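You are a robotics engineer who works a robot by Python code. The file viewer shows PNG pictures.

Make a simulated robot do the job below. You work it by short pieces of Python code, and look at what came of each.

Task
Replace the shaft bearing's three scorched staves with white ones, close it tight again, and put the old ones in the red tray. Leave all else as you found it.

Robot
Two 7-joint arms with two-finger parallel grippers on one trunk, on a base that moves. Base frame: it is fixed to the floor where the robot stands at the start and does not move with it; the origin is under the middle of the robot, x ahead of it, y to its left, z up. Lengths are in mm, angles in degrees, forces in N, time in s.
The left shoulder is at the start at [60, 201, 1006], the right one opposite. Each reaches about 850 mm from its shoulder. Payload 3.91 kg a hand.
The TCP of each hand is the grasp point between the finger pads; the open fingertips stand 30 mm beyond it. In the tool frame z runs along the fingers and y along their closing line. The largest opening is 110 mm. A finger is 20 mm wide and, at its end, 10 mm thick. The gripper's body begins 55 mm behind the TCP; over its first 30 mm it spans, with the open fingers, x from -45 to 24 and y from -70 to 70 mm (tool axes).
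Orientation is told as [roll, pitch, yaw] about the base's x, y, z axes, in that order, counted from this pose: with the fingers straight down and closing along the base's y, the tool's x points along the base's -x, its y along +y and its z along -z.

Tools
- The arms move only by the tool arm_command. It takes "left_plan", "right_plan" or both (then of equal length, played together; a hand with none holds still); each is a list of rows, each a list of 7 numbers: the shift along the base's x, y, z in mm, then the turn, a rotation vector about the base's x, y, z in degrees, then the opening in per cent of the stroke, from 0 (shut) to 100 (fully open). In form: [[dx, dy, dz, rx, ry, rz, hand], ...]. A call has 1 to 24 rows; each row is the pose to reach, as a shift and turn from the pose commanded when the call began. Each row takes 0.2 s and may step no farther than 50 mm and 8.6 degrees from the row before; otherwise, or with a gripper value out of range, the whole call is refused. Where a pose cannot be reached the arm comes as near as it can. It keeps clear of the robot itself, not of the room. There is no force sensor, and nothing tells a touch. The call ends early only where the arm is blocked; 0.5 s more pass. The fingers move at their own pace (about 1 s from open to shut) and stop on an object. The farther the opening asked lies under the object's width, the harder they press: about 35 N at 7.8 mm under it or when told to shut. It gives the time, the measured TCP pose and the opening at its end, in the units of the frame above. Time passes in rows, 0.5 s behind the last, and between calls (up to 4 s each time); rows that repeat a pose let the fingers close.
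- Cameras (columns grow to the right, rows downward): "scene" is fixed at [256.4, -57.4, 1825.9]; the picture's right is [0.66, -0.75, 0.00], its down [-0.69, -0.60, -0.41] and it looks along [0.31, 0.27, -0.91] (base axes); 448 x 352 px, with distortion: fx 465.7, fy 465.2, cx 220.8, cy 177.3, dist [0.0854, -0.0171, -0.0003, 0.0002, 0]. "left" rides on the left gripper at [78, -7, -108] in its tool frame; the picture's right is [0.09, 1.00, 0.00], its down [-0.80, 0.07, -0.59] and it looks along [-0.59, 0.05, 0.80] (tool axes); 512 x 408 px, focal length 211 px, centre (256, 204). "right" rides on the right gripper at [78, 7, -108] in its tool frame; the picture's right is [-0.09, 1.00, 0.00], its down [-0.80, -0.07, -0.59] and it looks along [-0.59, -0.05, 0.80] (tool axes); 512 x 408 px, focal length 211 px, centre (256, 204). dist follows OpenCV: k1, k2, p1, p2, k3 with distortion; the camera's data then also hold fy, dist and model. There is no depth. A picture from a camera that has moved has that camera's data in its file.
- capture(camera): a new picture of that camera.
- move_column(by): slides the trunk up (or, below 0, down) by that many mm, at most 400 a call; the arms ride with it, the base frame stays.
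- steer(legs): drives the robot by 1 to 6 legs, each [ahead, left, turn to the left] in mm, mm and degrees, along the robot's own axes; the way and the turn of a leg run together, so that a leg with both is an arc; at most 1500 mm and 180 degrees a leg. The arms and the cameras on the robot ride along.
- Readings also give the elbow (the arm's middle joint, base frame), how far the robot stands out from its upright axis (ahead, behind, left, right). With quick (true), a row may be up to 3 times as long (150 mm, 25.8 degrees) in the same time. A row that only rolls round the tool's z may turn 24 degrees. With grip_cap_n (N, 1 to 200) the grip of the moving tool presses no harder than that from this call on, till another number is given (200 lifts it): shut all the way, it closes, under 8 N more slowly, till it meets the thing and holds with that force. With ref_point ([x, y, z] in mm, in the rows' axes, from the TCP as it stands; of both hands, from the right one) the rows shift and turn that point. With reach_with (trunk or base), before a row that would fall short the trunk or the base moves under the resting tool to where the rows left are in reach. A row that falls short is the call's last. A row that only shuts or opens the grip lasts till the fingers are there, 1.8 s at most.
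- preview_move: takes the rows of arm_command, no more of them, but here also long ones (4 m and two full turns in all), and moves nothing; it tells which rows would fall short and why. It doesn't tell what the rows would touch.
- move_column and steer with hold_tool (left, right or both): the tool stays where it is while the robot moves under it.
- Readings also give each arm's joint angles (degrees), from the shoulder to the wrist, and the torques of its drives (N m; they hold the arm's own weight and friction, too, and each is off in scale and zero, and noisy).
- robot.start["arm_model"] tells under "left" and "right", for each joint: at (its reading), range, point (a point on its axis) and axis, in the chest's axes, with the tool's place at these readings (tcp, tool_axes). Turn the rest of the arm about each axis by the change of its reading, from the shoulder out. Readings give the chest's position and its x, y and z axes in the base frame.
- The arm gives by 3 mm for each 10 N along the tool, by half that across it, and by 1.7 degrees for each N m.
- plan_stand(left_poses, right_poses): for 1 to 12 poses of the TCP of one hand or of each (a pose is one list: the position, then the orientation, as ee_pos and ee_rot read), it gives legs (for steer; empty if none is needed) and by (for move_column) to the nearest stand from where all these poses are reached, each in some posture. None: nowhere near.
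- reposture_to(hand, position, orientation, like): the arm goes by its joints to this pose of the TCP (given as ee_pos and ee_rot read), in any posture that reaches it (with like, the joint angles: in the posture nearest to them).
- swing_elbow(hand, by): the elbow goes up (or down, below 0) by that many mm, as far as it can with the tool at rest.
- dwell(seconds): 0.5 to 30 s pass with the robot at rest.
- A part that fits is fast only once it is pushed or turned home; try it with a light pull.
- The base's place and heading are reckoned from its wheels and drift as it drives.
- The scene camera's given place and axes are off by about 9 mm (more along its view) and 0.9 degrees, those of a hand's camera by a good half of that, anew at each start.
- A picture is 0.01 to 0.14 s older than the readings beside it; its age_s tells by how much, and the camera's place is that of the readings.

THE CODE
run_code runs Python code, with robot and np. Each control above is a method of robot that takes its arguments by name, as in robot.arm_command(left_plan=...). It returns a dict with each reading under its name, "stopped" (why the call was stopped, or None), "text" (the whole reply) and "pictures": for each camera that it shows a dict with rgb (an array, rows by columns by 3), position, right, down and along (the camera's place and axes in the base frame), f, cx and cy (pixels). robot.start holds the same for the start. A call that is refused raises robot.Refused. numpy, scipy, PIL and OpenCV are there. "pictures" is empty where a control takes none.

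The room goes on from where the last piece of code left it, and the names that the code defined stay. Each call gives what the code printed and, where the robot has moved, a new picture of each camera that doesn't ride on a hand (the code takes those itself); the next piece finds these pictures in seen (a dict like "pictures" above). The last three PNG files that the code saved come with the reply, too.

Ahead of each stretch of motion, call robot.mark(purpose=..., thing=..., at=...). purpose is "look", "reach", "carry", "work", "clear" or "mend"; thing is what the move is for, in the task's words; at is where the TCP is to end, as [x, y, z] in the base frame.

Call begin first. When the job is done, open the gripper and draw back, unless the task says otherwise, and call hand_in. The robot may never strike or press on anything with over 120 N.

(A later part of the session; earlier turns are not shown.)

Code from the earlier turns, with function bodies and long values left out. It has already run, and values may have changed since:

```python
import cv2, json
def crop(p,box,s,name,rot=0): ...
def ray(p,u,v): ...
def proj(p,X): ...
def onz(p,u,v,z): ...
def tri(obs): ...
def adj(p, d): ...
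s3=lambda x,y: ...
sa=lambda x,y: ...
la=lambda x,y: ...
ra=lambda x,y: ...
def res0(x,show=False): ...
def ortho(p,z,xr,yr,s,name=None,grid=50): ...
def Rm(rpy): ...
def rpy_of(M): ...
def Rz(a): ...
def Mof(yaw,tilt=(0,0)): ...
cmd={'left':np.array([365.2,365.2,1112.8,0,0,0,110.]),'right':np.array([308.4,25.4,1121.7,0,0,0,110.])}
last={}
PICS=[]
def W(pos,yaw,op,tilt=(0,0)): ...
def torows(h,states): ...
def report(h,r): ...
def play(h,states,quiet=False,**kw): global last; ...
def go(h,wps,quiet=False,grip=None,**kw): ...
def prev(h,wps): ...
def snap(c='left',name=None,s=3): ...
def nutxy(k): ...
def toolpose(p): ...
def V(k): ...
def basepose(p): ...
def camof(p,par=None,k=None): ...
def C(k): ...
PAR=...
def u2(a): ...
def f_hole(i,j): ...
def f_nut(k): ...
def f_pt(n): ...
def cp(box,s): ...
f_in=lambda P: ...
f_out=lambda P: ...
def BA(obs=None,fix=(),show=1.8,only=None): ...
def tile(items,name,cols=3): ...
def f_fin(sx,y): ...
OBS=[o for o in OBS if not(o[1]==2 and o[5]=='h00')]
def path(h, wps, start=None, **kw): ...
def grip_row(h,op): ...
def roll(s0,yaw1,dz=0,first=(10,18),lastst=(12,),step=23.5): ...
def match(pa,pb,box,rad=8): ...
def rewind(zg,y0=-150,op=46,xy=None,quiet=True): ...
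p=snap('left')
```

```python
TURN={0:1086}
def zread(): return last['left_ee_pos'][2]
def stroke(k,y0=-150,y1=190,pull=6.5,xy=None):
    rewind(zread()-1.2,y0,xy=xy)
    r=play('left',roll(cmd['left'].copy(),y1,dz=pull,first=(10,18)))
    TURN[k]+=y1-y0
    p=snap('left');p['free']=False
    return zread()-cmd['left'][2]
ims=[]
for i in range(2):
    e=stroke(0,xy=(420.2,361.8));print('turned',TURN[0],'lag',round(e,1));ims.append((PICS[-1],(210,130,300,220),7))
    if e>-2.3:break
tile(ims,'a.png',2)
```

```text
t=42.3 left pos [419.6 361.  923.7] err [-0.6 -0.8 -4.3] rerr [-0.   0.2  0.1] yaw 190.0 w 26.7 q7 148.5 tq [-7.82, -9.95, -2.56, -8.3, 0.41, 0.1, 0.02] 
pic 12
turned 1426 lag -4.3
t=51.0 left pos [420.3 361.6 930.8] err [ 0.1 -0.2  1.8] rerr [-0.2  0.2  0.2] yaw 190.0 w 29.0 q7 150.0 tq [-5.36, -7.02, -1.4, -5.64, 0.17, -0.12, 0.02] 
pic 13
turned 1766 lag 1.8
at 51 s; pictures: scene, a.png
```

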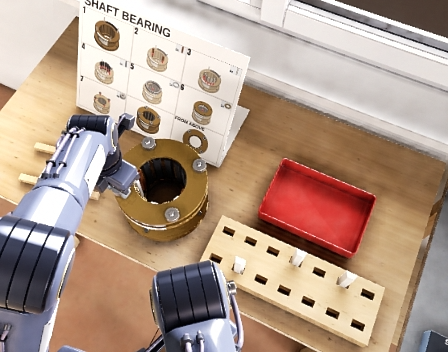

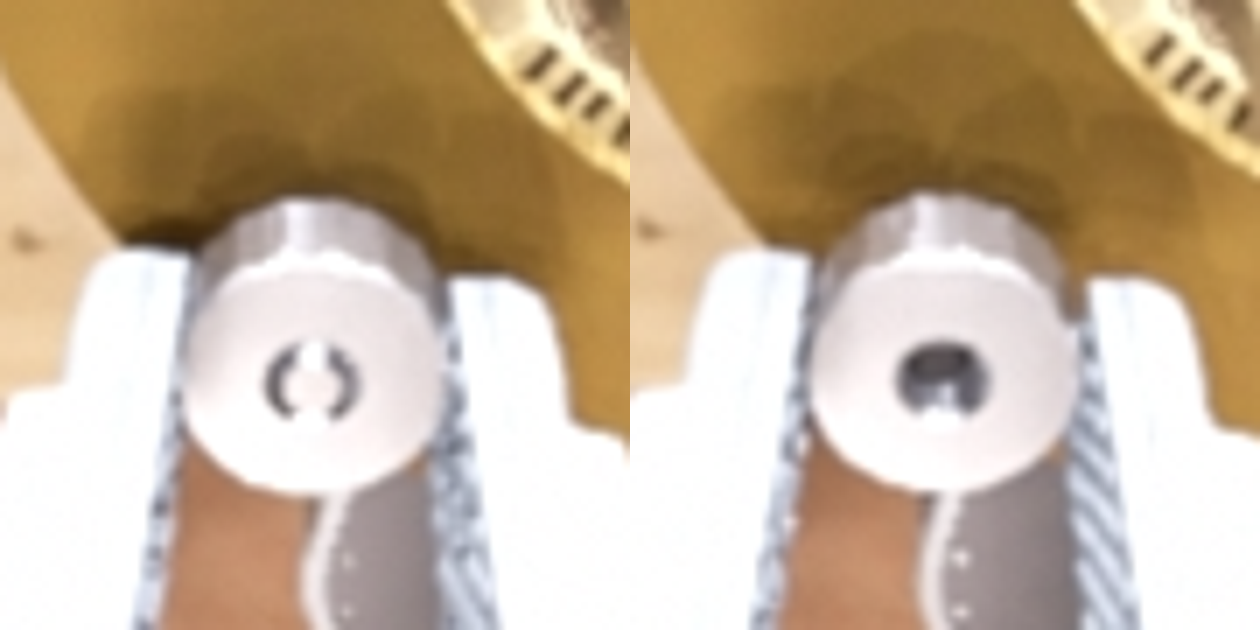

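```python
cmd['left'][:3]+=[-0.6,-0.4,1.2]
for p in PICS:
    if p['cam']=='left' and p is not PICS[0]: p['cmd']=p['cmd'].copy();p['cmd'][:3]+=[-0.6,-0.4,1.2];p.pop('bp',None)
def play2(ls,rs,**kw):
    global last
    n=max(len(ls),len(rs));ls=list(ls)+[ls[-1]]*(n-len(ls));rs=list(rs)+[rs[-1]]*(n-len(rs))
    while ls:
        k=24 if len(ls)<=24 else int(np.ceil(len(ls)/np.ceil(len(ls)/24)))
        r=robot.arm_command(left_plan=torows('left',ls[:k]),right_plan=torows('right',rs[:k]),**kw);last=r
        cmd['left']=ls[k-1].copy();cmd['right']=rs[k-1].copy();ls=ls[k:];rs=rs[k:]
        if r['stopped']: print(r['text']);raise RuntimeError('stopped')
    report('left',r);report('right',r);return r
SPOT=[f_hole(.5,j)(PAR) for j in (.6,1.6,2.6,3.6)];print(SPOT)
c=cmd['left']
wl=[W([c[0],c[1],968],186,0),W([470,190,960],75,0),W([*SPOT[0][:2],925],22,0),W([*SPOT[0][:2],868],15.4,0)]
wr=[W([290,-270,1120],0,110)]
prev('left',wl);prev('right',wr)
ls=path('left',wl,w=8.5,blend=[14,60,30]);rs=path('right',wr,v=32);print(len(ls),len(rs))
robot.mark(purpose='carry',thing='near left nut, to the top of the rack',at=[*map(float,SPOT[0][:2]),830])
play2(ls,rs)
p=snap('left','a.png')
```

```text
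[array([503.6, 100.9, 796.7]), array([518.2,  48.2, 796.7]), array([532.7,  -4.6, 796.7]), array([547.3, -57.4, 796.7])]
every row is in reach
every row is in reach
Traceback (most recent call last):
  File "code25", line 19, in <module>
    ls=path('left',wl,w=8.5,blend=[14,60,30]);rs=path('right',wr,v=32);print(len(ls),len(rs))
  File "code14", line 7, in path
    rows=_path(h,w2,start=st,**kw)
  File "code7", line 26, in path
    if i<len(pts)-1 and blend>0:
                        ^^^^^^^
TypeError: '>' not supported between instances of 'list' and 'int'
at 51 s; pictures: scene
```

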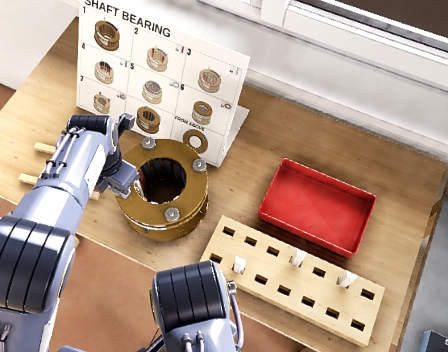

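```python
def path(h,wps,v=42,w=8.3,blend=25,start=None,ease=(.55,.45),slow=None):
    # slow: per-leg speed (mm a row) overriding v
    pts=[cmd[h].copy() if start is None else start.copy()]+[np.array(p,float) for p in wps]
    nl=len(wps);vs=[v]*nl if slow is None else [s or v for s in slow]
    pts=[np.r_[p[:6],i] for i,p in enumerate(pts)]
    dense=[pts[0]]
    for i in range(1,len(pts)):
        a,b=pts[i-1],pts[i]
        bl=0 if i==len(pts)-1 else (blend[i-1] if hasattr(blend,'__len__') else blend)
        if bl>0:
            c=pts[i+1]
            f1=min(.5,bl/max(np.linalg.norm((b-a)[:3]),1e-6));f2=min(.5,bl/max(np.linalg.norm((c-b)[:3]),1e-6))
            p0=b+(a-b)*f1;p2=b+(c-b)*f2
            dense+=[(1-t)**2*p0+2*t*(1-t)*b+t*t*p2 for t in np.linspace(0,1,15)]
        else: dense.append(b)
    dense=np.array(dense)
    def ln(a,b):
        d=b-a;vv=vs[int(np.clip((a[6]+b[6])/2,0,nl-1e-6))]
        return max(np.linalg.norm(d[:3])/vv,np.linalg.norm(d[3:6])/w,1e-6)
    s=np.r_[0,np.cumsum([ln(a,b) for a,b in zip(dense[:-1],dense[1:])])];T=s[-1]
    if ease and T>1.2:
        n=int(np.ceil(T+2-sum(ease)));st=np.ones(n);st[0]=ease[0];st[-1]=ease[1]
    else: n=max(1,int(np.ceil(T-1e-6)));st=np.ones(n)
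    rows=[np.array([np.interp(t,s,dense[:,k]) for k in range(7)]) for t in np.cumsum(st)/st.sum()*T]
    for r in rows: r[6]=wps[int(np.clip(np.ceil(r[6]-1e-4)-1,0,nl-1))][6]
    return rows
wl=[W([c[0],c[1],968],190,0),W([470,190,960],75,0),W([*SPOT[0][:2],925],22,0),W([*SPOT[0][:2],868],15.4,0)]
ls=path('left',wl,w=8.5,blend=[14,60,30],slow=[25,0,0,30]);rs=path('right',wr,v=32);print(len(ls),len(rs))
robot.mark(purpose='carry',thing='near left nut, to the top of the rack',at=[*map(float,SPOT[0][:2]),830])
play2(ls,rs)
p=snap('left','a.png')
```

```text
24 11
t=56.9 left pos [503.4  99.9 867.4] err [-0.2 -1.  -0.6] rerr [-0.2 -0.1 -0. ] yaw 15.4 w 29.0 q7 32.4 tq [-5.55, -13.28, 1.22, -4.96, 0.04, -0.05, -0.01] 
t=56.9 right pos [ 287.9 -271.8 1120.5] err [-2.1 -1.8  0.5] rerr [-0.   0.1  0.1] yaw 0.0 w 110.0 q7 17.2 tq [-1.56, 1.55, 1.92, -7.88, 0.01, -0.1, 0.01] 
pic 14
at 57 s; pictures: scene, a.png
```

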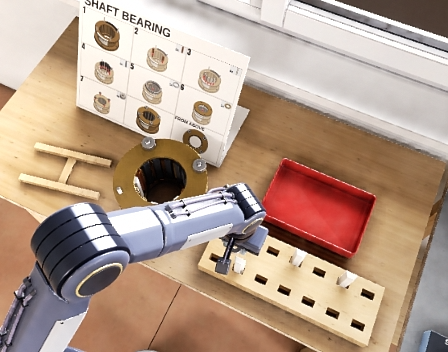

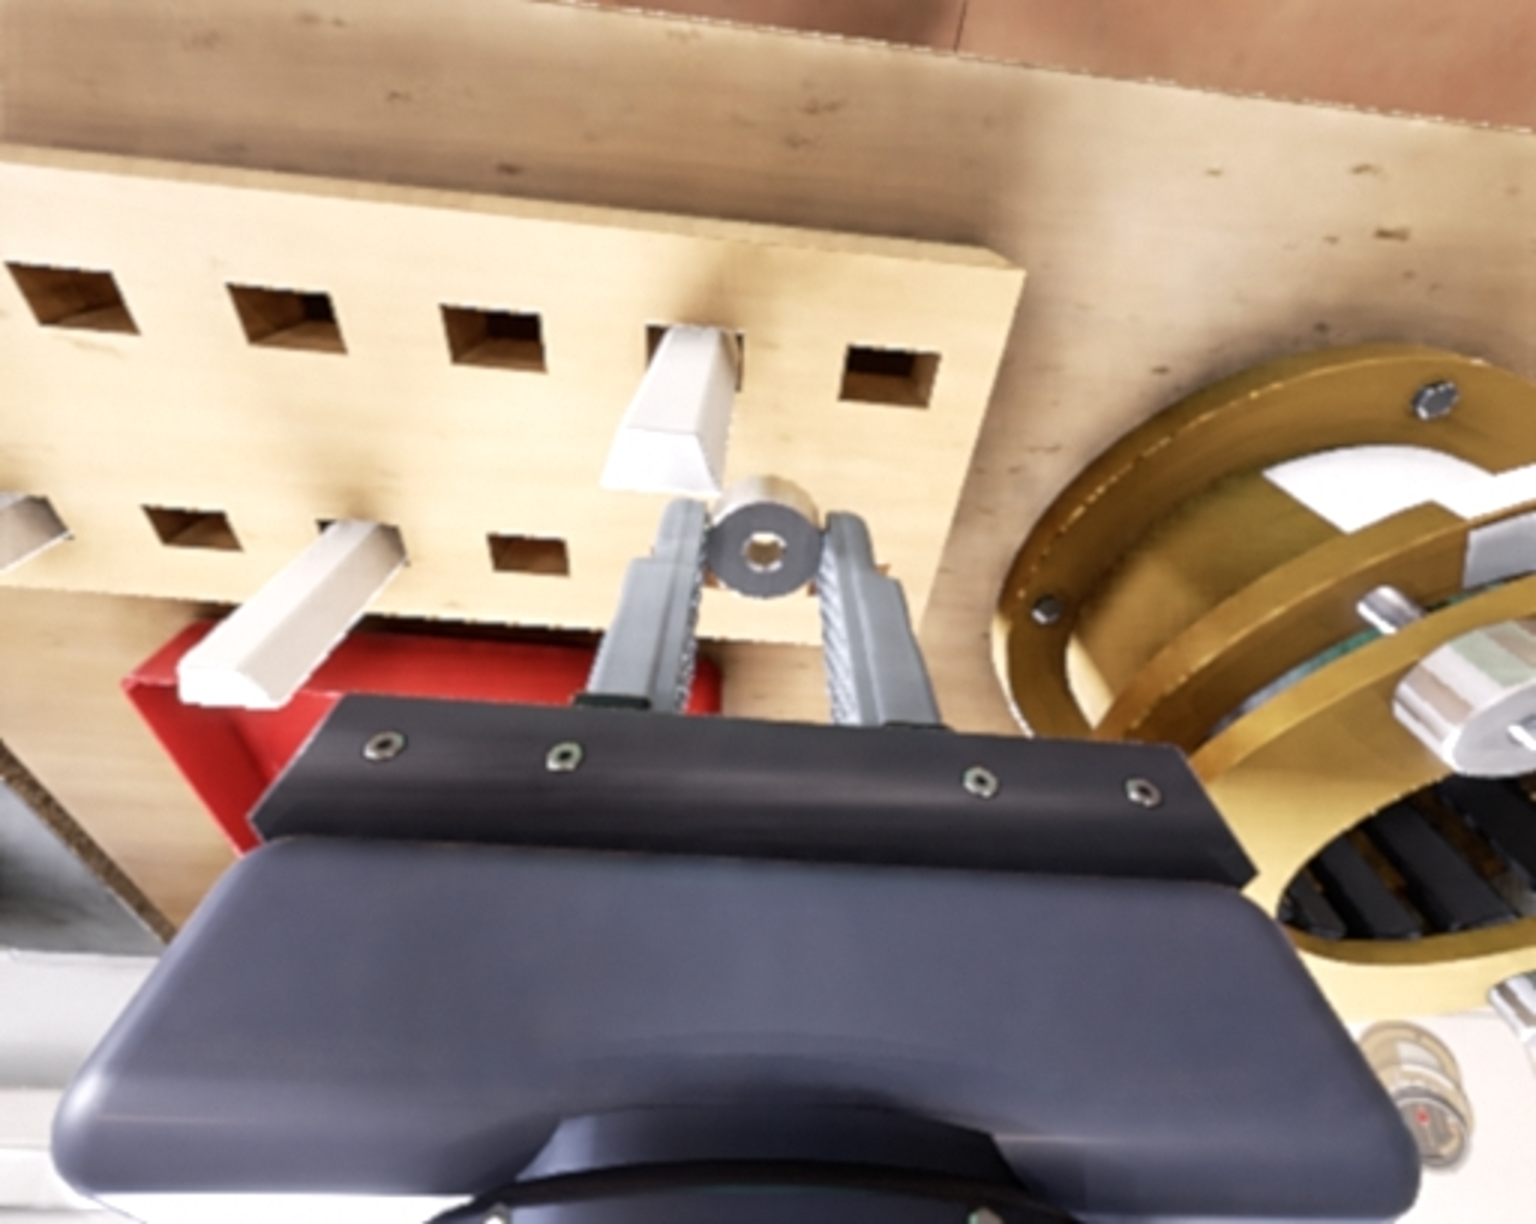

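```python
p=PICS[14]
crop(p,(135,90,325,210),8,'a.png');crop(p,(0,80,200,245),7,'b.png');crop(p,(325,105,512,330),7,'c.png')
c=C(14)
for ij in [(0,0),(0,1),(0,2),(0,3),(0,4),(1,2),(1,3),(1,4)]: print(ij,proj(c,f_hole(*ij)(PAR)))
```

```text
(0, 0) [[297.7 122.8]]
(0, 1) [[232.4 116.6]]
(0, 2) [[164.9 110.1]]
(0, 3) [[ 95.  103.4]]
(0, 4) [[22.7 96.5]]
(1, 2) [[176.3 183.2]]
(1, 3) [[120.4 178.9]]
(1, 4) [[ 62.9 174.4]]
at 57 s; pictures: a.png, b.png, c.png
```

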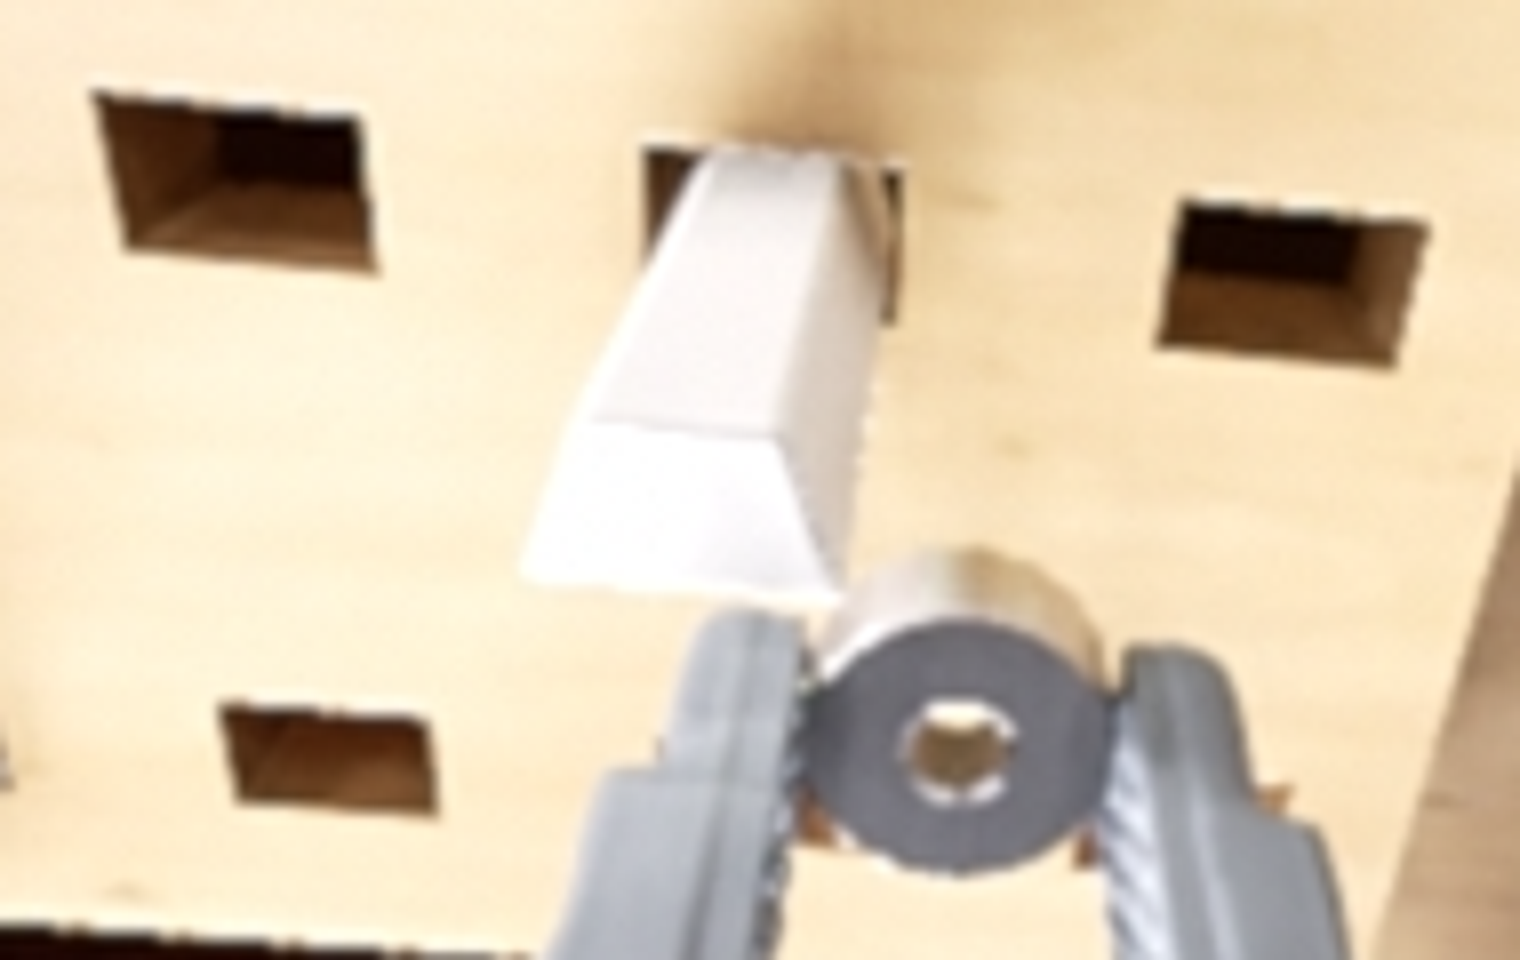

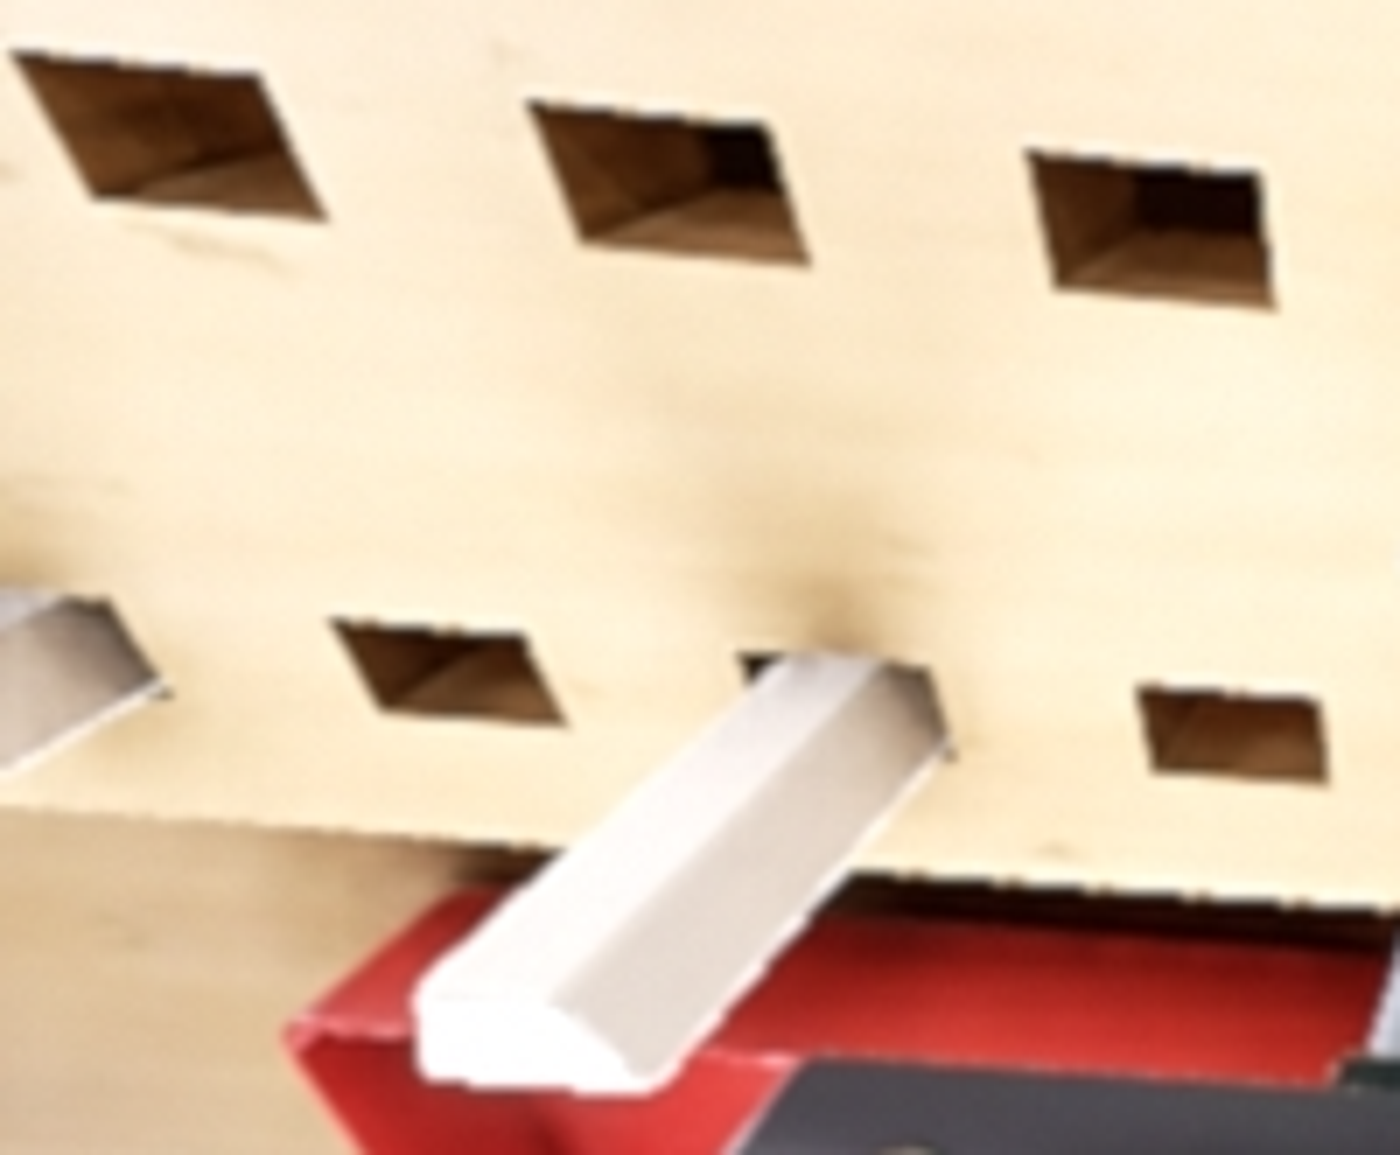

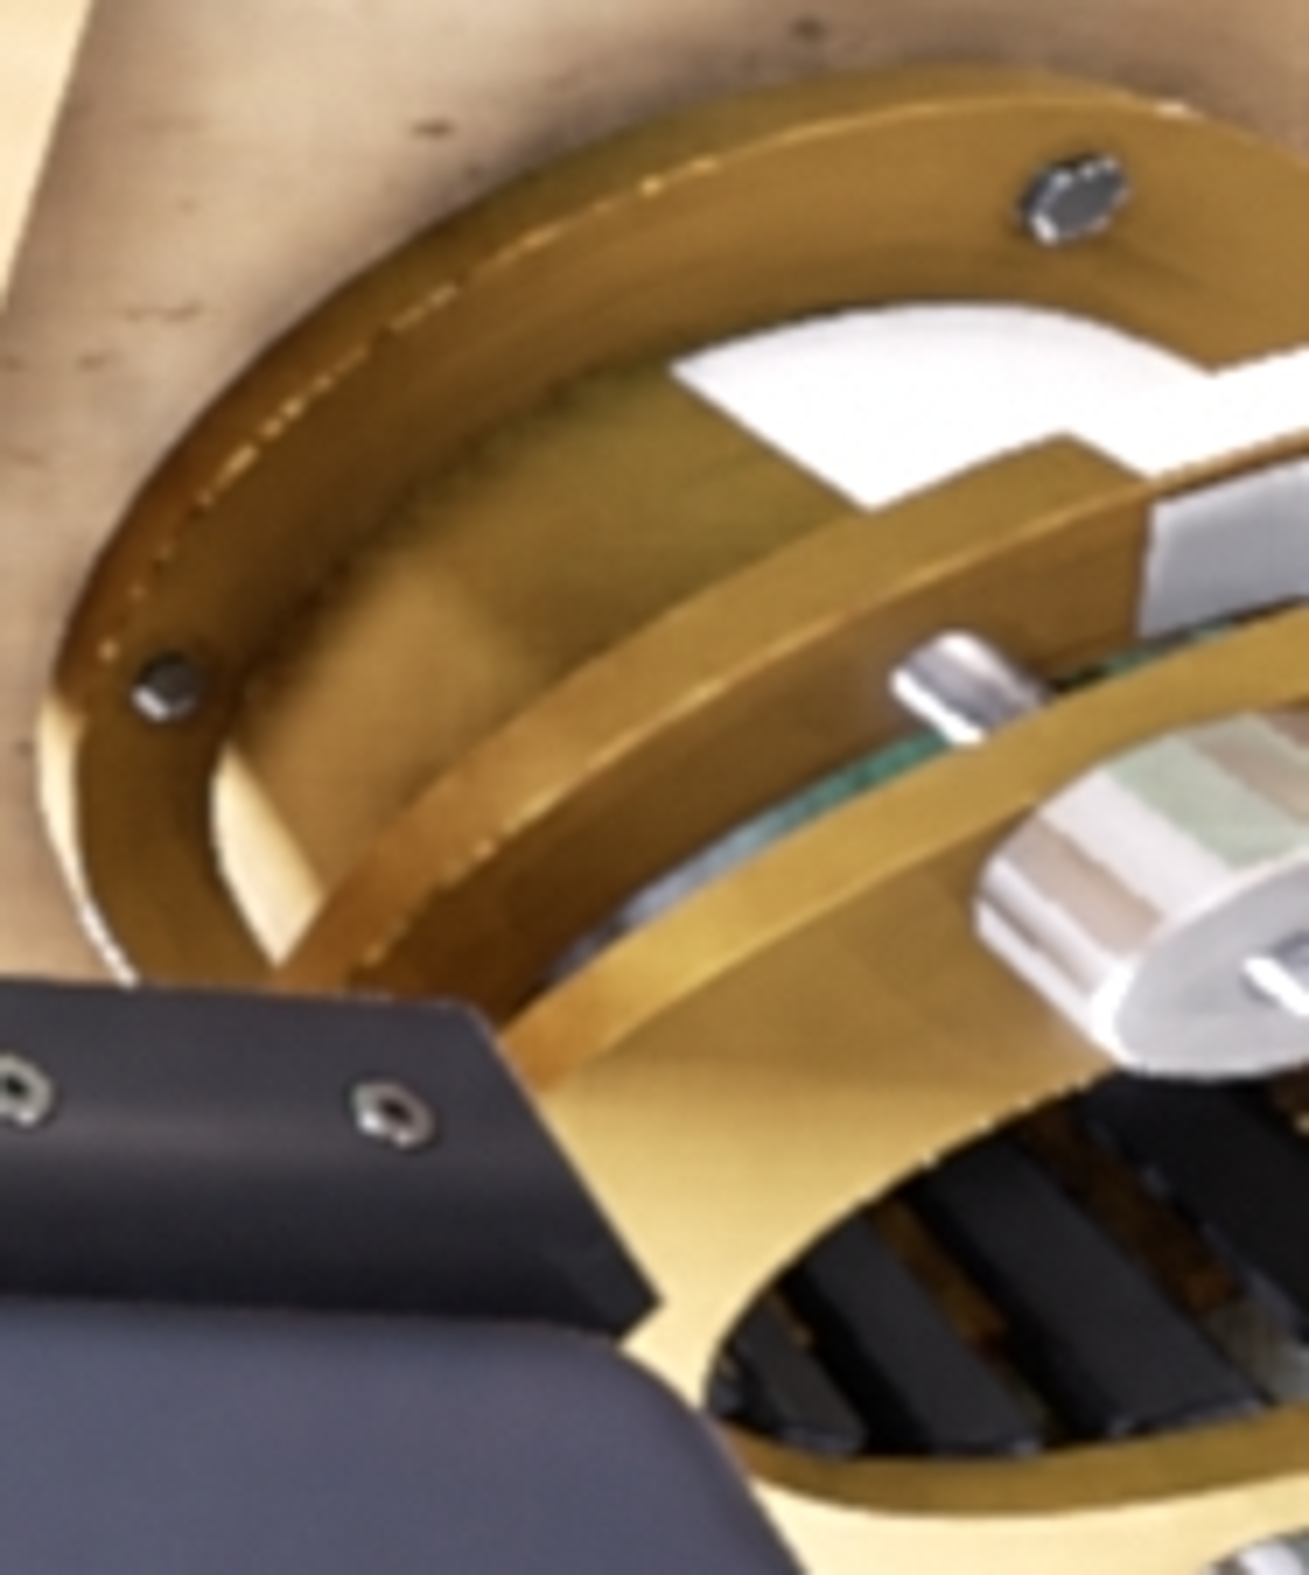

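```python
PAR['hs']=np.array([16.,25.])
def f_hc(i,j,si,sj): return lambda P:f_hole(i,j)(P)+si*P['hs'][0]/2*u2(P['rack'][3])+sj*P['hs'][1]/2*u2(P['rack'][3]-90)
ca=cp((135,90),8);cb=cp((0,80),7)
for ij,cf,cs in [((0,2),ca,[(91,92),(360,118),(126,248),(379,272)]),((0,0),ca,[(1183,201),(1428,223),(1157,347),(1394,368)]),((1,2),ca,[(218,705),(429,718),(238,801),(438,815)]),
 ((0,4),cb,[(10,50),(259,74),(93,198),(329,220)]),((0,3),cb,[(526,101),(768,124),(582,242),(811,266)]),((1,4),cb,[(329,618),(525,634),(381,712),(569,726)])]:
    for (si,sj),q in zip([(-1,1),(-1,-1),(1,1),(1,-1)],cs): OBS.append(('p',14,f_hc(*ij,si,sj),cf(*q),.6,'hc%s'%(ij,)))
OBS.append(('p',14,f_pt('bolt'),(325+1080/7,105+200/7),.8,'bolt'))
OBS+=[('p',8,f_pt('knot'),(963/3,333/3),.5,'knot'),('p',6,f_pt('knot'),(583/3,426/3),.5,'knot'),('p',4,f_nut(1),(1350/3,371/3),.8,'nut1'),('p',8,f_nut(1),(170/3,263/3),1.,'nut1'),('p',8,f_nut(2),(173/3,690/3),1.,'nut2')]
BA()
c=C(14)
for z in (865,867):
    q=[onz(c,*ca(*u),z) for u in [(588,418),(778,433),(843,606),(520,580)]];print(z,q,np.linalg.norm(q[0]-q[1]),np.linalg.norm(q[2]-q[3]),np.linalg.norm((q[0]+q[1]-q[2]-q[3])/2),np.mean(q,0)-f_hole(0,1)(PAR))
print(tri([(C('S'),*sa(352,388)),(C(0),*la(727,432)),(C('R'),*ra(1045,492)),(c,*ca(683,513))]))
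```

```text
res 2 nut0 [251.6 166. ] [-0.17, 1.03]
  res 2 out [272.9 199.3] [1.69]
  res 1 out [282.5 110. ] [1.47]
  res 1 out [363.8 115. ] [-1.09]
  res 8 nut2 [ 57.7 230. ] [-2.13, -1.55]
dS [1.17, -4.39, 4.09, 0.29, 0.64, 0.17] +- [3.76, 4.62, 2.46, 0.25, 0.2, 0.13]
dL [0.79, -1.37, -7.13, -0.52, 0.17, -0.27] +- [0.3, 0.49, 0.91, 0.11, 0.09, 0.11]
dR [-3.12, 2.97, -4.89, 0.02, -0.02, -0.16] +- [1.77, 1.87, 1.36, 0.19, 0.18, 0.14]
rack [463.18, 123.22, 796.91, 15.62, 69.69, 54.83] +- [0.52, 0.43, 1.09, 0.14, 0.28, 0.17]
nut [498.89, 316.73, 898.5, 150.28, 90.42] +- [0.35, 0.32, 0.85, 0.17, 0.32]
knot [350.37, 406.79, 757.7] +- [0.5, 0.44, 1.39]
bolt [411.1, 292.39, 779.87] +- [0.64, 0.87, 1.51]
cov [884.82, 103.81, 58.49] +- [0.9, 0.39, 0.24]
r1 [406.56, 448.72, 774.91] +- [0.61, 0.57, 2.22]
r2 [304.0, 621.63, 771.84] +- [1.08, 1.49, 2.16]
r3 [472.17, 481.56, 771.18] +- [0.66, 0.86, 2.95]
r4 [391.77, 442.07, 772.81] +- [0.67, 0.59, 2.28]
fin [9.5, 30.19, 0.52] +- [0.23, 0.52, 0.25]
hs [15.18, 26.13] +- [0.21, 0.23]
rms 0.6557913923990526
865 [array([474.5,  62.4, 865. ]), array([470.8,  75.2, 865. ]), array([481.9,  83.7, 865. ]), array([488.5,  60.5, 865. ])] 13.320042676727038 24.11883528331604 13.001290613305493 [ 1.   0.  68.1]
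867 [array([473.6,  62.5, 867. ]), array([469.9,  75.1, 867. ]), array([480.9,  83.5, 867. ]), array([487.4,  60.7, 867. ])] 13.089683782486453 23.701720386533978 12.776444266933447 [ 0.   0.  70.1]
(array([479.6,  70.5, 864.9]), [array([-0.1, -0.1]), array([-0.1,  0.6]), array([-0.1, -0.7]), array([-0.3,  0.8])])
at 57 s; pictures: none, as the robot has not moved
```

```python
NUT=[f_nut(k)(PAR) for k in range(4)];print(NUT)
c=cmd['left']
rows=path('left',[W([c[0],c[1],838],15.4,0),W([c[0],c[1],830.7],15.4,0)],slow=[20,5],blend=0,ease=None)
r=play('left',rows)
p=snap('left');p['free']=False;crop(p,(210,130,300,220),8,'a.png')
prev('left',[W([480,170,965],-60,46),W([*NUT[1][:2],955],-160,46),W([*NUT[1][:2],918],-160,46),W([*NUT[1][:2],918],0,46),W([*NUT[1][:2],918],180,46)])
```

```text
[array([420.4, 361.5, 898.5]), array([454.1, 238.2, 898.5]), array([577.4, 271.9, 898.5]), array([543.7, 395.3, 898.5])]
t=57.8 left pos [503.6 100.1 831.3] err [ 0.  -0.8  0.6] rerr [-0.1  0.1  0. ] yaw 15.4 w 29.0 q7 32.2 tq [-4.38, -13.39, 0.73, -3.83, -0.1, -0.27, -0.04] 
pic 15
every row is in reach
at 58 s; pictures: scene, a.png
```

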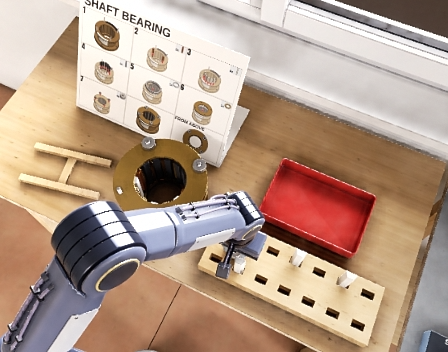

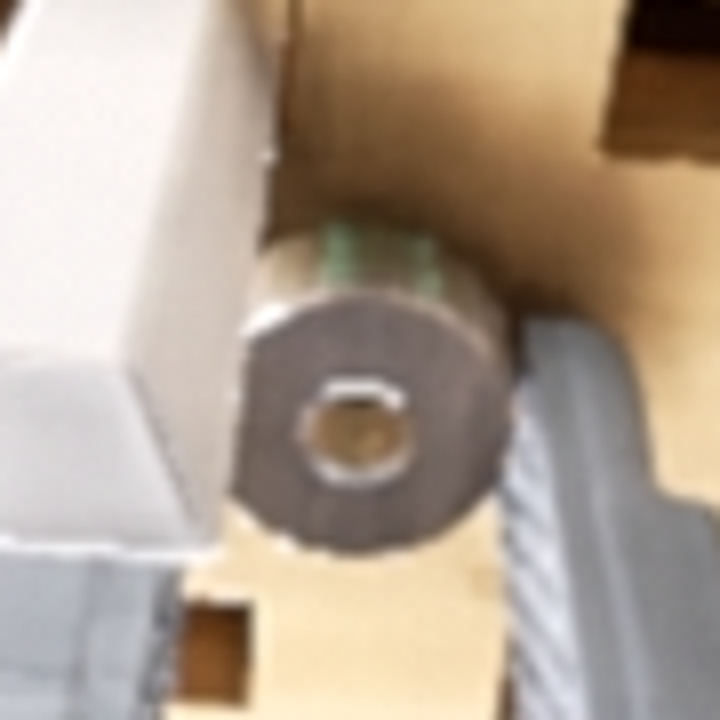

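```python
def to_nut(k,y0,zg=918.5,op=46):
    c=cmd['left'];n=NUT[k]
    o=grip_row('left',op)
    mid=(c[:2]+n[:2])/2
    robot.mark(purpose='reach',thing=NAMES[k]+' nut of the shaft bearing',at=[float(n[0]),float(n[1]),zg])
    rows=path('left',[W([c[0],c[1],925],c[3]-4,op),W([*mid,972],(c[3]+y0)/2,op),W([*n[:2],956],y0+6,op),W([*n[:2],zg],y0,op)],start=o,w=8.5,blend=[18,50,14],slow=[35,0,0,16])
    return rows
NAMES=['near left','near right','far right','far left']
robot.mark(purpose='clear',thing='near left nut',at=[*map(float,cmd['left'][:3])])
play('left',[grip_row('left',46)])
p=snap('left');PARK={0:len(PICS)-1}
rows=to_nut(1,-160);print(len(rows))
play('left',rows)
p2=snap('left');tile([(p,(200,120,320,230),6),(p2,(200,120,320,230),6)],'a.png',2)
c=C(len(PICS)-1);print(proj(c,NUT[1]))
```

```text
t=58.6 left pos [502.9 100.8 829.7] err [-0.7 -0.1 -1. ] rerr [-0.1  0.1  0. ] yaw 15.4 w 45.6 q7 32.2 tq [-5.93, -14.57, 1.09, -4.08, 0.0, -0.05, 0.01] 
pic 16
25
t=64.4 left pos [453.6 238.4 918.7] err [-0.5  0.2  0.2] rerr [-0.3  0.2 -0.2] yaw -160.0 w 45.6 q7 -142.7 tq [-4.8, -12.05, 3.12, -4.43, -0.05, -0.1, 0.05] 
pic 17
[[255.1 185.9]]
at 64 s; pictures: scene, a.png
```

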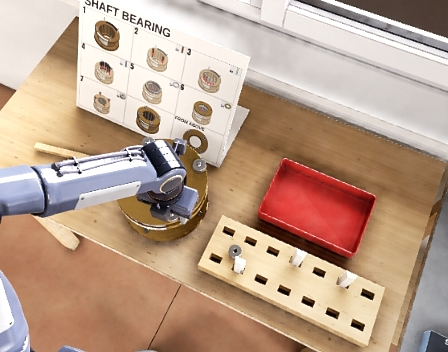

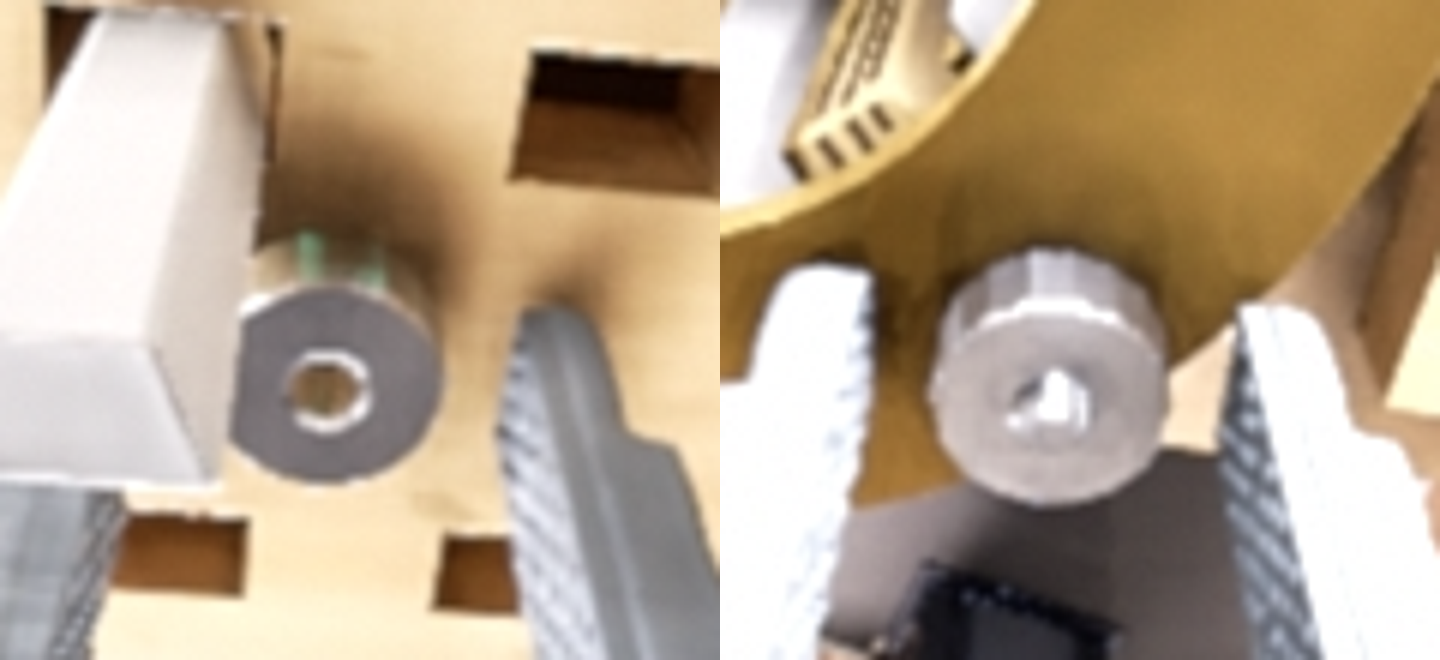

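```python
OBS.append(('p',17,f_nut(1),(255.0,186.7),.4,'nut1'))
c=cmd['left']
prev('left',[W(c[:3],-40,0),W(c[:3],80,0),W(c[:3],190,0),W(c[:3],60,0),W(c[:3],-60,0),W(c[:3],-182,0)])
robot.mark(purpose='work',thing='near right nut of the shaft bearing',at=[*map(float,c[:3])])
g=grip_row('left',0)
r=play('left',[g]+roll(g,188,dz=1.5,first=(6,12,18)));TURN[1]=348
print([l for l in r['text'].split('\n') if 'allow' in l or 'left_joint a' in l])
p=snap('left');p['free']=False;crop(p,(210,130,300,220),6,'a.png')
```

```text
every row is in reach
t=68.8 left pos [455.7 238.7 922.1] err [1.6 0.5 2.1] rerr [-0.1 -0.4  0.2] yaw 188.0 w 28.9 q7 161.5 tq [-4.27, -8.01, -2.57, -3.77, -0.29, 0.5, 0.06] 
['left_joint angles: [-48.0, 43.8, -69.8, 101.5, 25.6, 57.1, 161.5]', "left joints allow a turn about the tool's z of: [360.0, -40.0]"]
pic 18
at 69 s; pictures: scene, a.png
```

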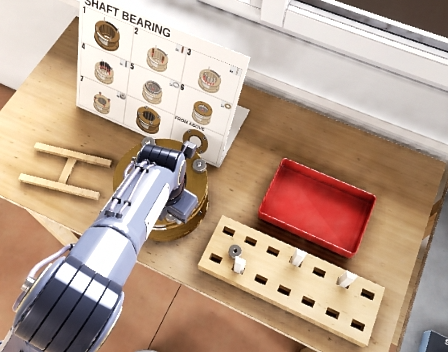

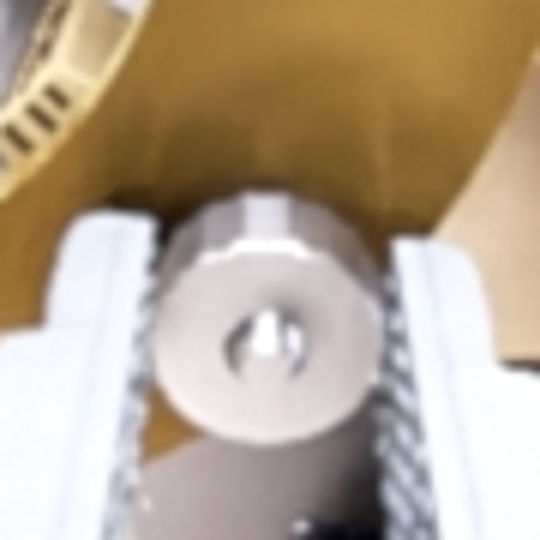

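```python
PITCH=1.35
def stroke(k,y0,y1,pull=0,zg0=918.5):
    rewind(zg0+PITCH*TURN[k]/360,y0)
    r=play('left',roll(cmd['left'].copy(),y1,dz=PITCH*(y1-y0)/360+pull,first=(10,18)))
    TURN[k]+=y1-y0
    p=snap('left');p['free']=False
    return zread()-cmd['left'][2]
ims=[]
for i in range(3):
    e=stroke(1,-185,192,pull=5 if i==2 else 0);print('turned',TURN[1],'lag',round(e,1));ims.append((PICS[-1],(210,130,300,220),5))
tile(ims,'a.png',3)
```

```text
t=78.4 left pos [453.3 237.9 921.5] err [-0.8 -0.3  0.3] rerr [ 0.  -0.1  0.2] yaw 192.0 w 28.6 q7 162.3 tq [-5.14, -9.05, -2.9, -5.41, -0.04, -0.16, 0.04] 
pic 19
turned 725 lag 0.3
t=87.7 left pos [453.4 237.7 924. ] err [-0.7 -0.5  1.4] rerr [ 0.   0.3 -0. ] yaw 192.0 w 26.6 q7 161.7 tq [-5.14, -8.61, -2.76, -4.94, 0.14, -0.56, 0.05] 
pic 20
turned 1102 lag 1.4
t=97.2 left pos [454.3 238.1 929.6] err [ 0.2 -0.1  0.6] rerr [-0.3  0.   0.1] yaw 192.0 w 28.7 q7 161.8 tq [-5.34, -9.35, -2.51, -4.58, -0.07, 0.08, 0.07] 
pic 21
turned 1479 lag 0.6
at 97 s; pictures: scene, a.png
```

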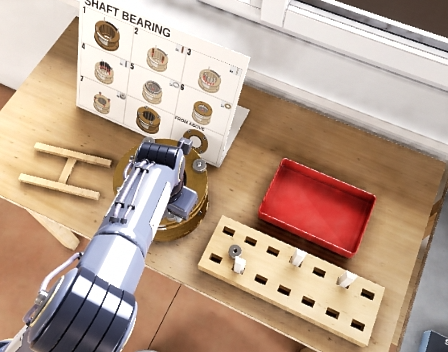

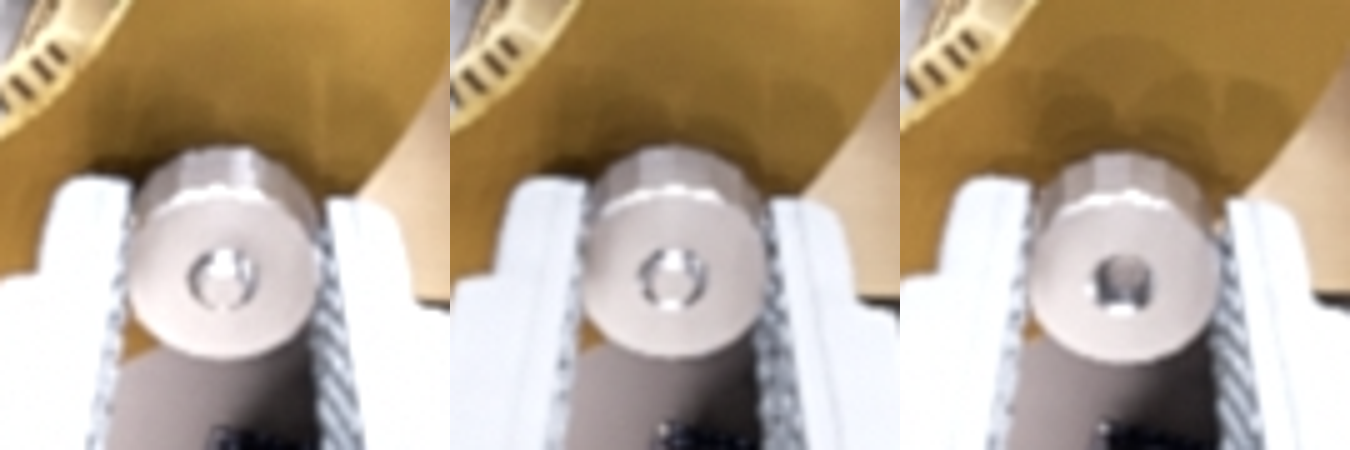

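```python
def park(k,zp):
    c=cmd['left'];s=SPOT[k];mid=c[:2]*.45+s[:2]*.55
    robot.mark(purpose='carry',thing=NAMES[k]+' nut, to the top of the rack',at=[float(s[0]),float(s[1]),zp])
    rows=path('left',[W([c[0],c[1],968],c[3],0),W([*mid,962],95,0),W([*s[:2],928],20,0),W([*s[:2],842],15.4,0),W([*s[:2],zp],15.4,0)],w=8.5,blend=[14,60,22,4],slow=[25,0,0,30,6])
    r=play('left',rows)
    robot.mark(purpose='clear',thing=NAMES[k]+' nut',at=[float(s[0]),float(s[1]),zp])
    play('left',[grip_row('left',46)])
    p=snap('left');PARK[k]=len(PICS)-1
    return p
p=park(1,829.5)
rows=to_nut(2,-168);prev('left',rows[2::3]+[rows[-1]])
play('left',rows)
p2=snap('left');tile([(p,(200,120,320,230),6),(p2,(200,120,320,230),6)],'a.png',2)
c=C(len(PICS)-1);print(proj(c,NUT[2]))
c=cmd['left'];prev('left',[W(c[:3],-40,0),W(c[:3],80,0),W(c[:3],198,0),W(c[:3],60,0),W(c[:3],-60,0),W(c[:3],-178,0)])
```

```text
t=103.5 left pos [517.9  48.4 831.4] err [-0.3  0.2  1.9] rerr [ 0.  -0.1  0.4] yaw 15.4 w 28.7 q7 33.4 tq [-6.05, -12.59, 0.86, -3.92, 0.23, 0.09, 0.06] 
t=104.3 left pos [516.9  47.2 829.5] err [-1.3 -1.   0. ] rerr [ 0.1  0.  -0.2] yaw 15.4 w 45.2 q7 33.1 tq [-5.47, -14.89, 0.69, -4.94, 0.05, 0.05, -0.02] 
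pic 22
every row is in reach
t=110.2 left pos [578.3 272.5 918.7] err [0.9 0.6 0.2] rerr [0. 0. 0.] yaw -168.0 w 45.2 q7 -159.5 tq [-6.33, -16.67, 3.6, -4.88, -0.07, -0.1, 0.0] 
pic 23
[[255.4 187. ]]
every row is in reach
at 110 s; pictures: scene, a.png
```

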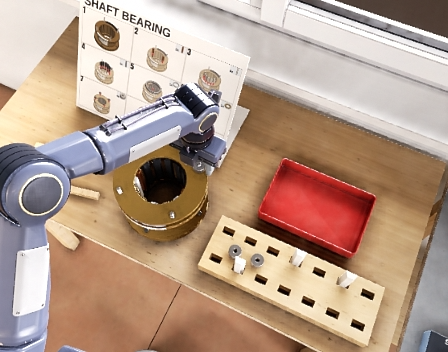

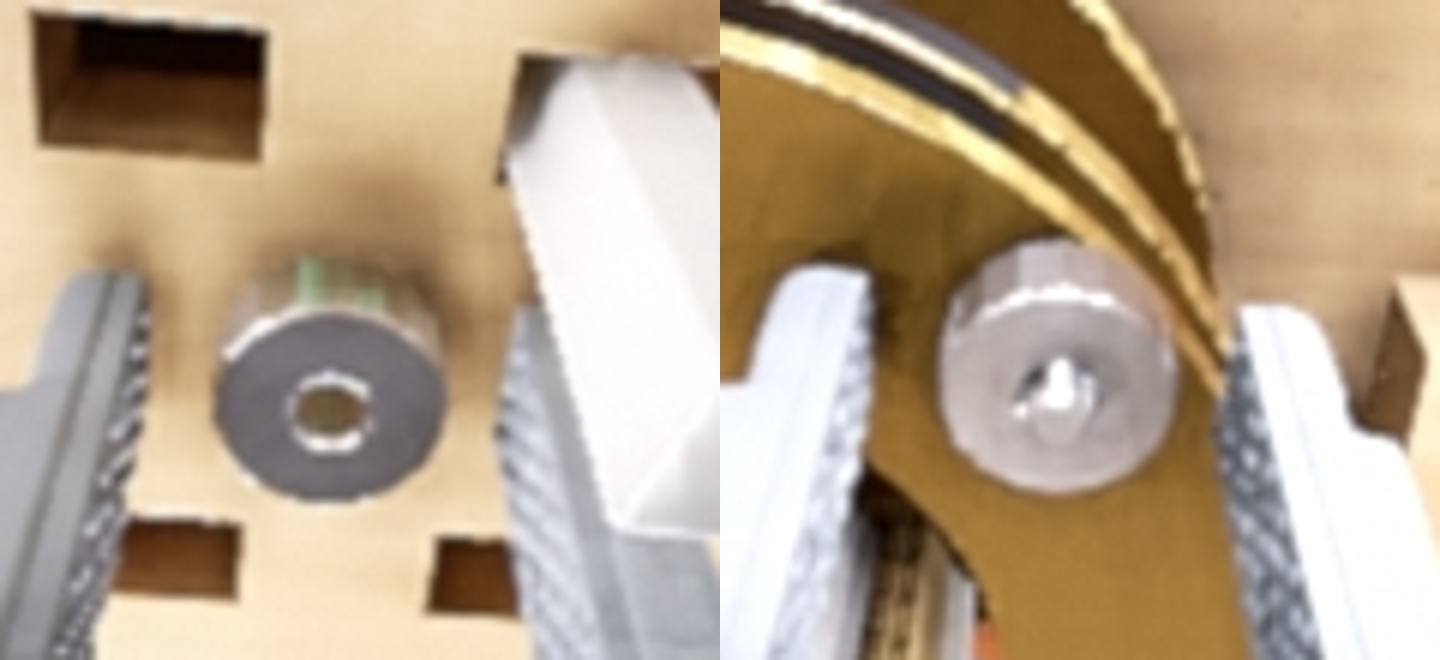

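```python
def intool(k,uv,depth):
    c=C(k);o,d=ray(c,*uv);o=c['M'].T@(o-c['t']);d=c['M'].T@d
    return o+d*(depth-o[2])/d[2]
for k,uv,n in ((3,(254.6,184.0),0),(17,(255.0,186.7),1),(23,(256.3,184.6),2)):
    c=C(k);print(k,c['t'],toolpose(PICS[k])[0],PICS[k]['ee'],intool(k,uv,c['t'][2]-898.5),onz(c,*uv,898.5))
p=snap('left');print(match(PICS[23],p,(236,160,274,204)),toolpose(p)[0])
```

```text
3 [418.6 360.5 918.4] [418.2 361.1 917.7] [419.  360.4 918.9] [ 2.2 -0.2 19.9] [420.5 361.6 898.5]
17 [453.8 238.5 919. ] [453.6 238.9 919.9] [453.6 238.4 918.7] [-0.5  0.4 20.5] [453.4 237.9 898.5]
23 [577.8 272.7 918.8] [577.8 273.7 919.2] [578.3 272.5 918.7] [ 1.6  1.2 20.3] [579.6 271.9 898.5]
pic 24
(-0.02, 0.02, 1.0) [577.8 273.7 919.2]
at 110 s; pictures: none, as the robot has not moved
```

```python
OBS.append(('p',23,f_nut(2),(256.3,184.6),.4,'nut2'))
def unscrew(k,xy,y0,y1,first_end=None):
    s=cmd['left'].copy();s[:2]=xy;g=s.copy();g[6]=0
    robot.mark(purpose='work',thing=NAMES[k]+' nut of the shaft bearing',at=[*map(float,s[:3])])
    ye=y1 if first_end is None else first_end
    pre=[s] if np.linalg.norm(s[:2]-cmd['left'][:2])>.5 else []
    TURN[k]=ye-g[3]
    play('left',pre+[g]+roll(g,ye,dz=PITCH*TURN[k]/360,first=(6,12,18)))
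    p=snap('left');p['free']=False;ims=[(p,(210,130,300,220),4)]
    for i in range(3):
        e=stroke(k,y0,y1,pull=5 if i==2 else 0);print('turned',TURN[k],'lag',round(e,1));ims.append((PICS[-1],(210,130,300,220),4))
    tile(ims,'a.png',4)
unscrew(2,(578.6,271.3),-175,197)
```

```text
t=115.0 left pos [579.5 272.  920. ] err [0.9 0.7 0.1] rerr [-0.2  0.  -0.1] yaw 197.0 w 28.9 q7 168.5 tq [-7.65, -14.7, -2.92, -4.84, 0.11, 0.5, 0.06] 
pic 25
t=124.3 left pos [580.2 271.7 921.4] err [1.6 0.4 0.1] rerr [-0.1 -0.1  0.3] yaw 197.0 w 27.3 q7 168.8 tq [-8.07, -14.82, -2.86, -6.29, 0.66, -0.34, 0.03] 
pic 26
turned 737.0 lag 0.1
t=134.0 left pos [578.7 271.1 922.9] err [ 0.1 -0.2  0.2] rerr [0.  0.2 0.4] yaw 197.0 w 26.6 q7 168.9 tq [-9.26, -14.37, -1.11, -5.37, 1.03, 0.83, 0.06] 
pic 27
turned 1109.0 lag 0.2
t=143.3 left pos [578.8 269.9 929.8] err [ 0.2 -1.4  0.7] rerr [ 0.4 -0.2  0.1] yaw 197.0 w 28.3 q7 169.8 tq [-8.12, -13.92, -2.19, -4.7, 0.47, 0.18, 0.0] 
pic 28
turned 1481.0 lag 0.7
at 143 s; pictures: scene, a.png
```

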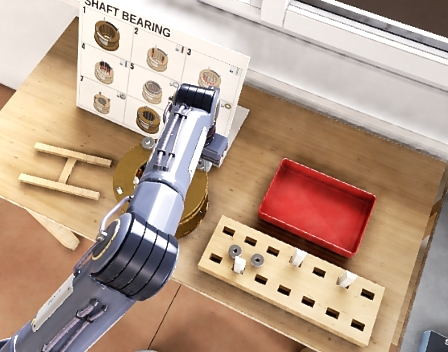

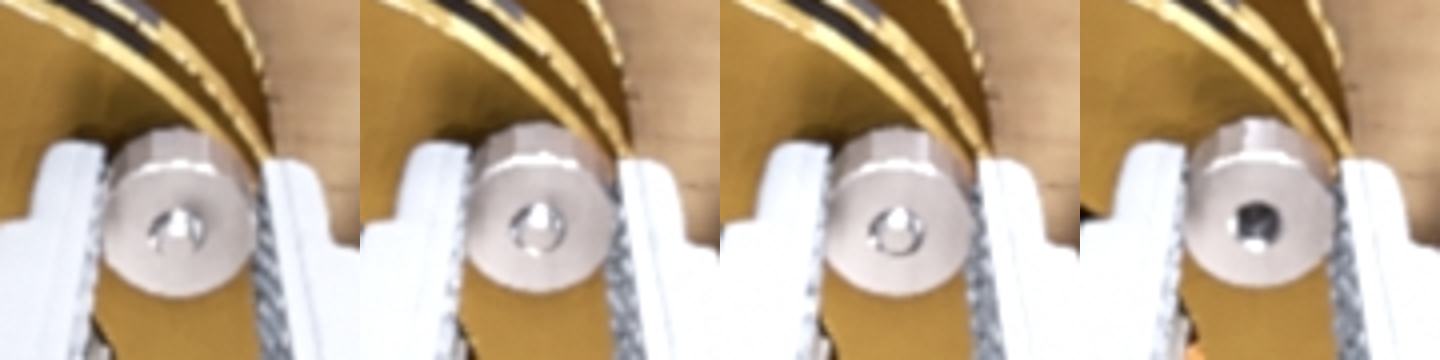

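```python
p=park(2,830.5)
NUT[3][:2]=(544.2,395.8)
rows=to_nut(3,-150);prev('left',rows[2::3]+[rows[-1]])
play('left',rows)
p2=snap('left');tile([(p,(200,120,320,230),6),(p2,(200,120,320,230),6)],'a.png',2)
c=C(len(PICS)-1);print(proj(c,NUT[3]))
c=cmd['left'];prev('left',[W(c[:3],-40,0),W(c[:3],80,0),W(c[:3],212,0),W(c[:3],60,0),W(c[:3],-60,0),W(c[:3],-160,0)])
```

```text
t=150.2 left pos [532.8  -5.3 832. ] err [ 0.1 -0.7  1.5] rerr [0.  0.2 0.1] yaw 15.4 w 28.3 q7 37.2 tq [-5.14, -15.26, 0.24, -4.92, -0.05, -0.06, -0.02] 
t=151.0 left pos [532.8  -6.2 830.8] err [ 0.1 -1.6  0.3] rerr [0.1 0.3 0.1] yaw 15.4 w 46.0 q7 37.3 tq [-5.86, -16.23, 0.44, -4.89, 0.05, -0.07, -0.01] 
pic 29
every row is in reach
t=156.8 left pos [542.5 397.9 918. ] err [-1.7  2.1 -0.5] rerr [-0.1  0.1  0. ] yaw -150.0 w 46.0 q7 -158.1 tq [-6.1, -16.18, 2.96, -5.16, -0.02, 0.01, 0.05] 
pic 30
[[256.4 185.6]]
every row is in reach
at 157 s; pictures: scene, a.png
```

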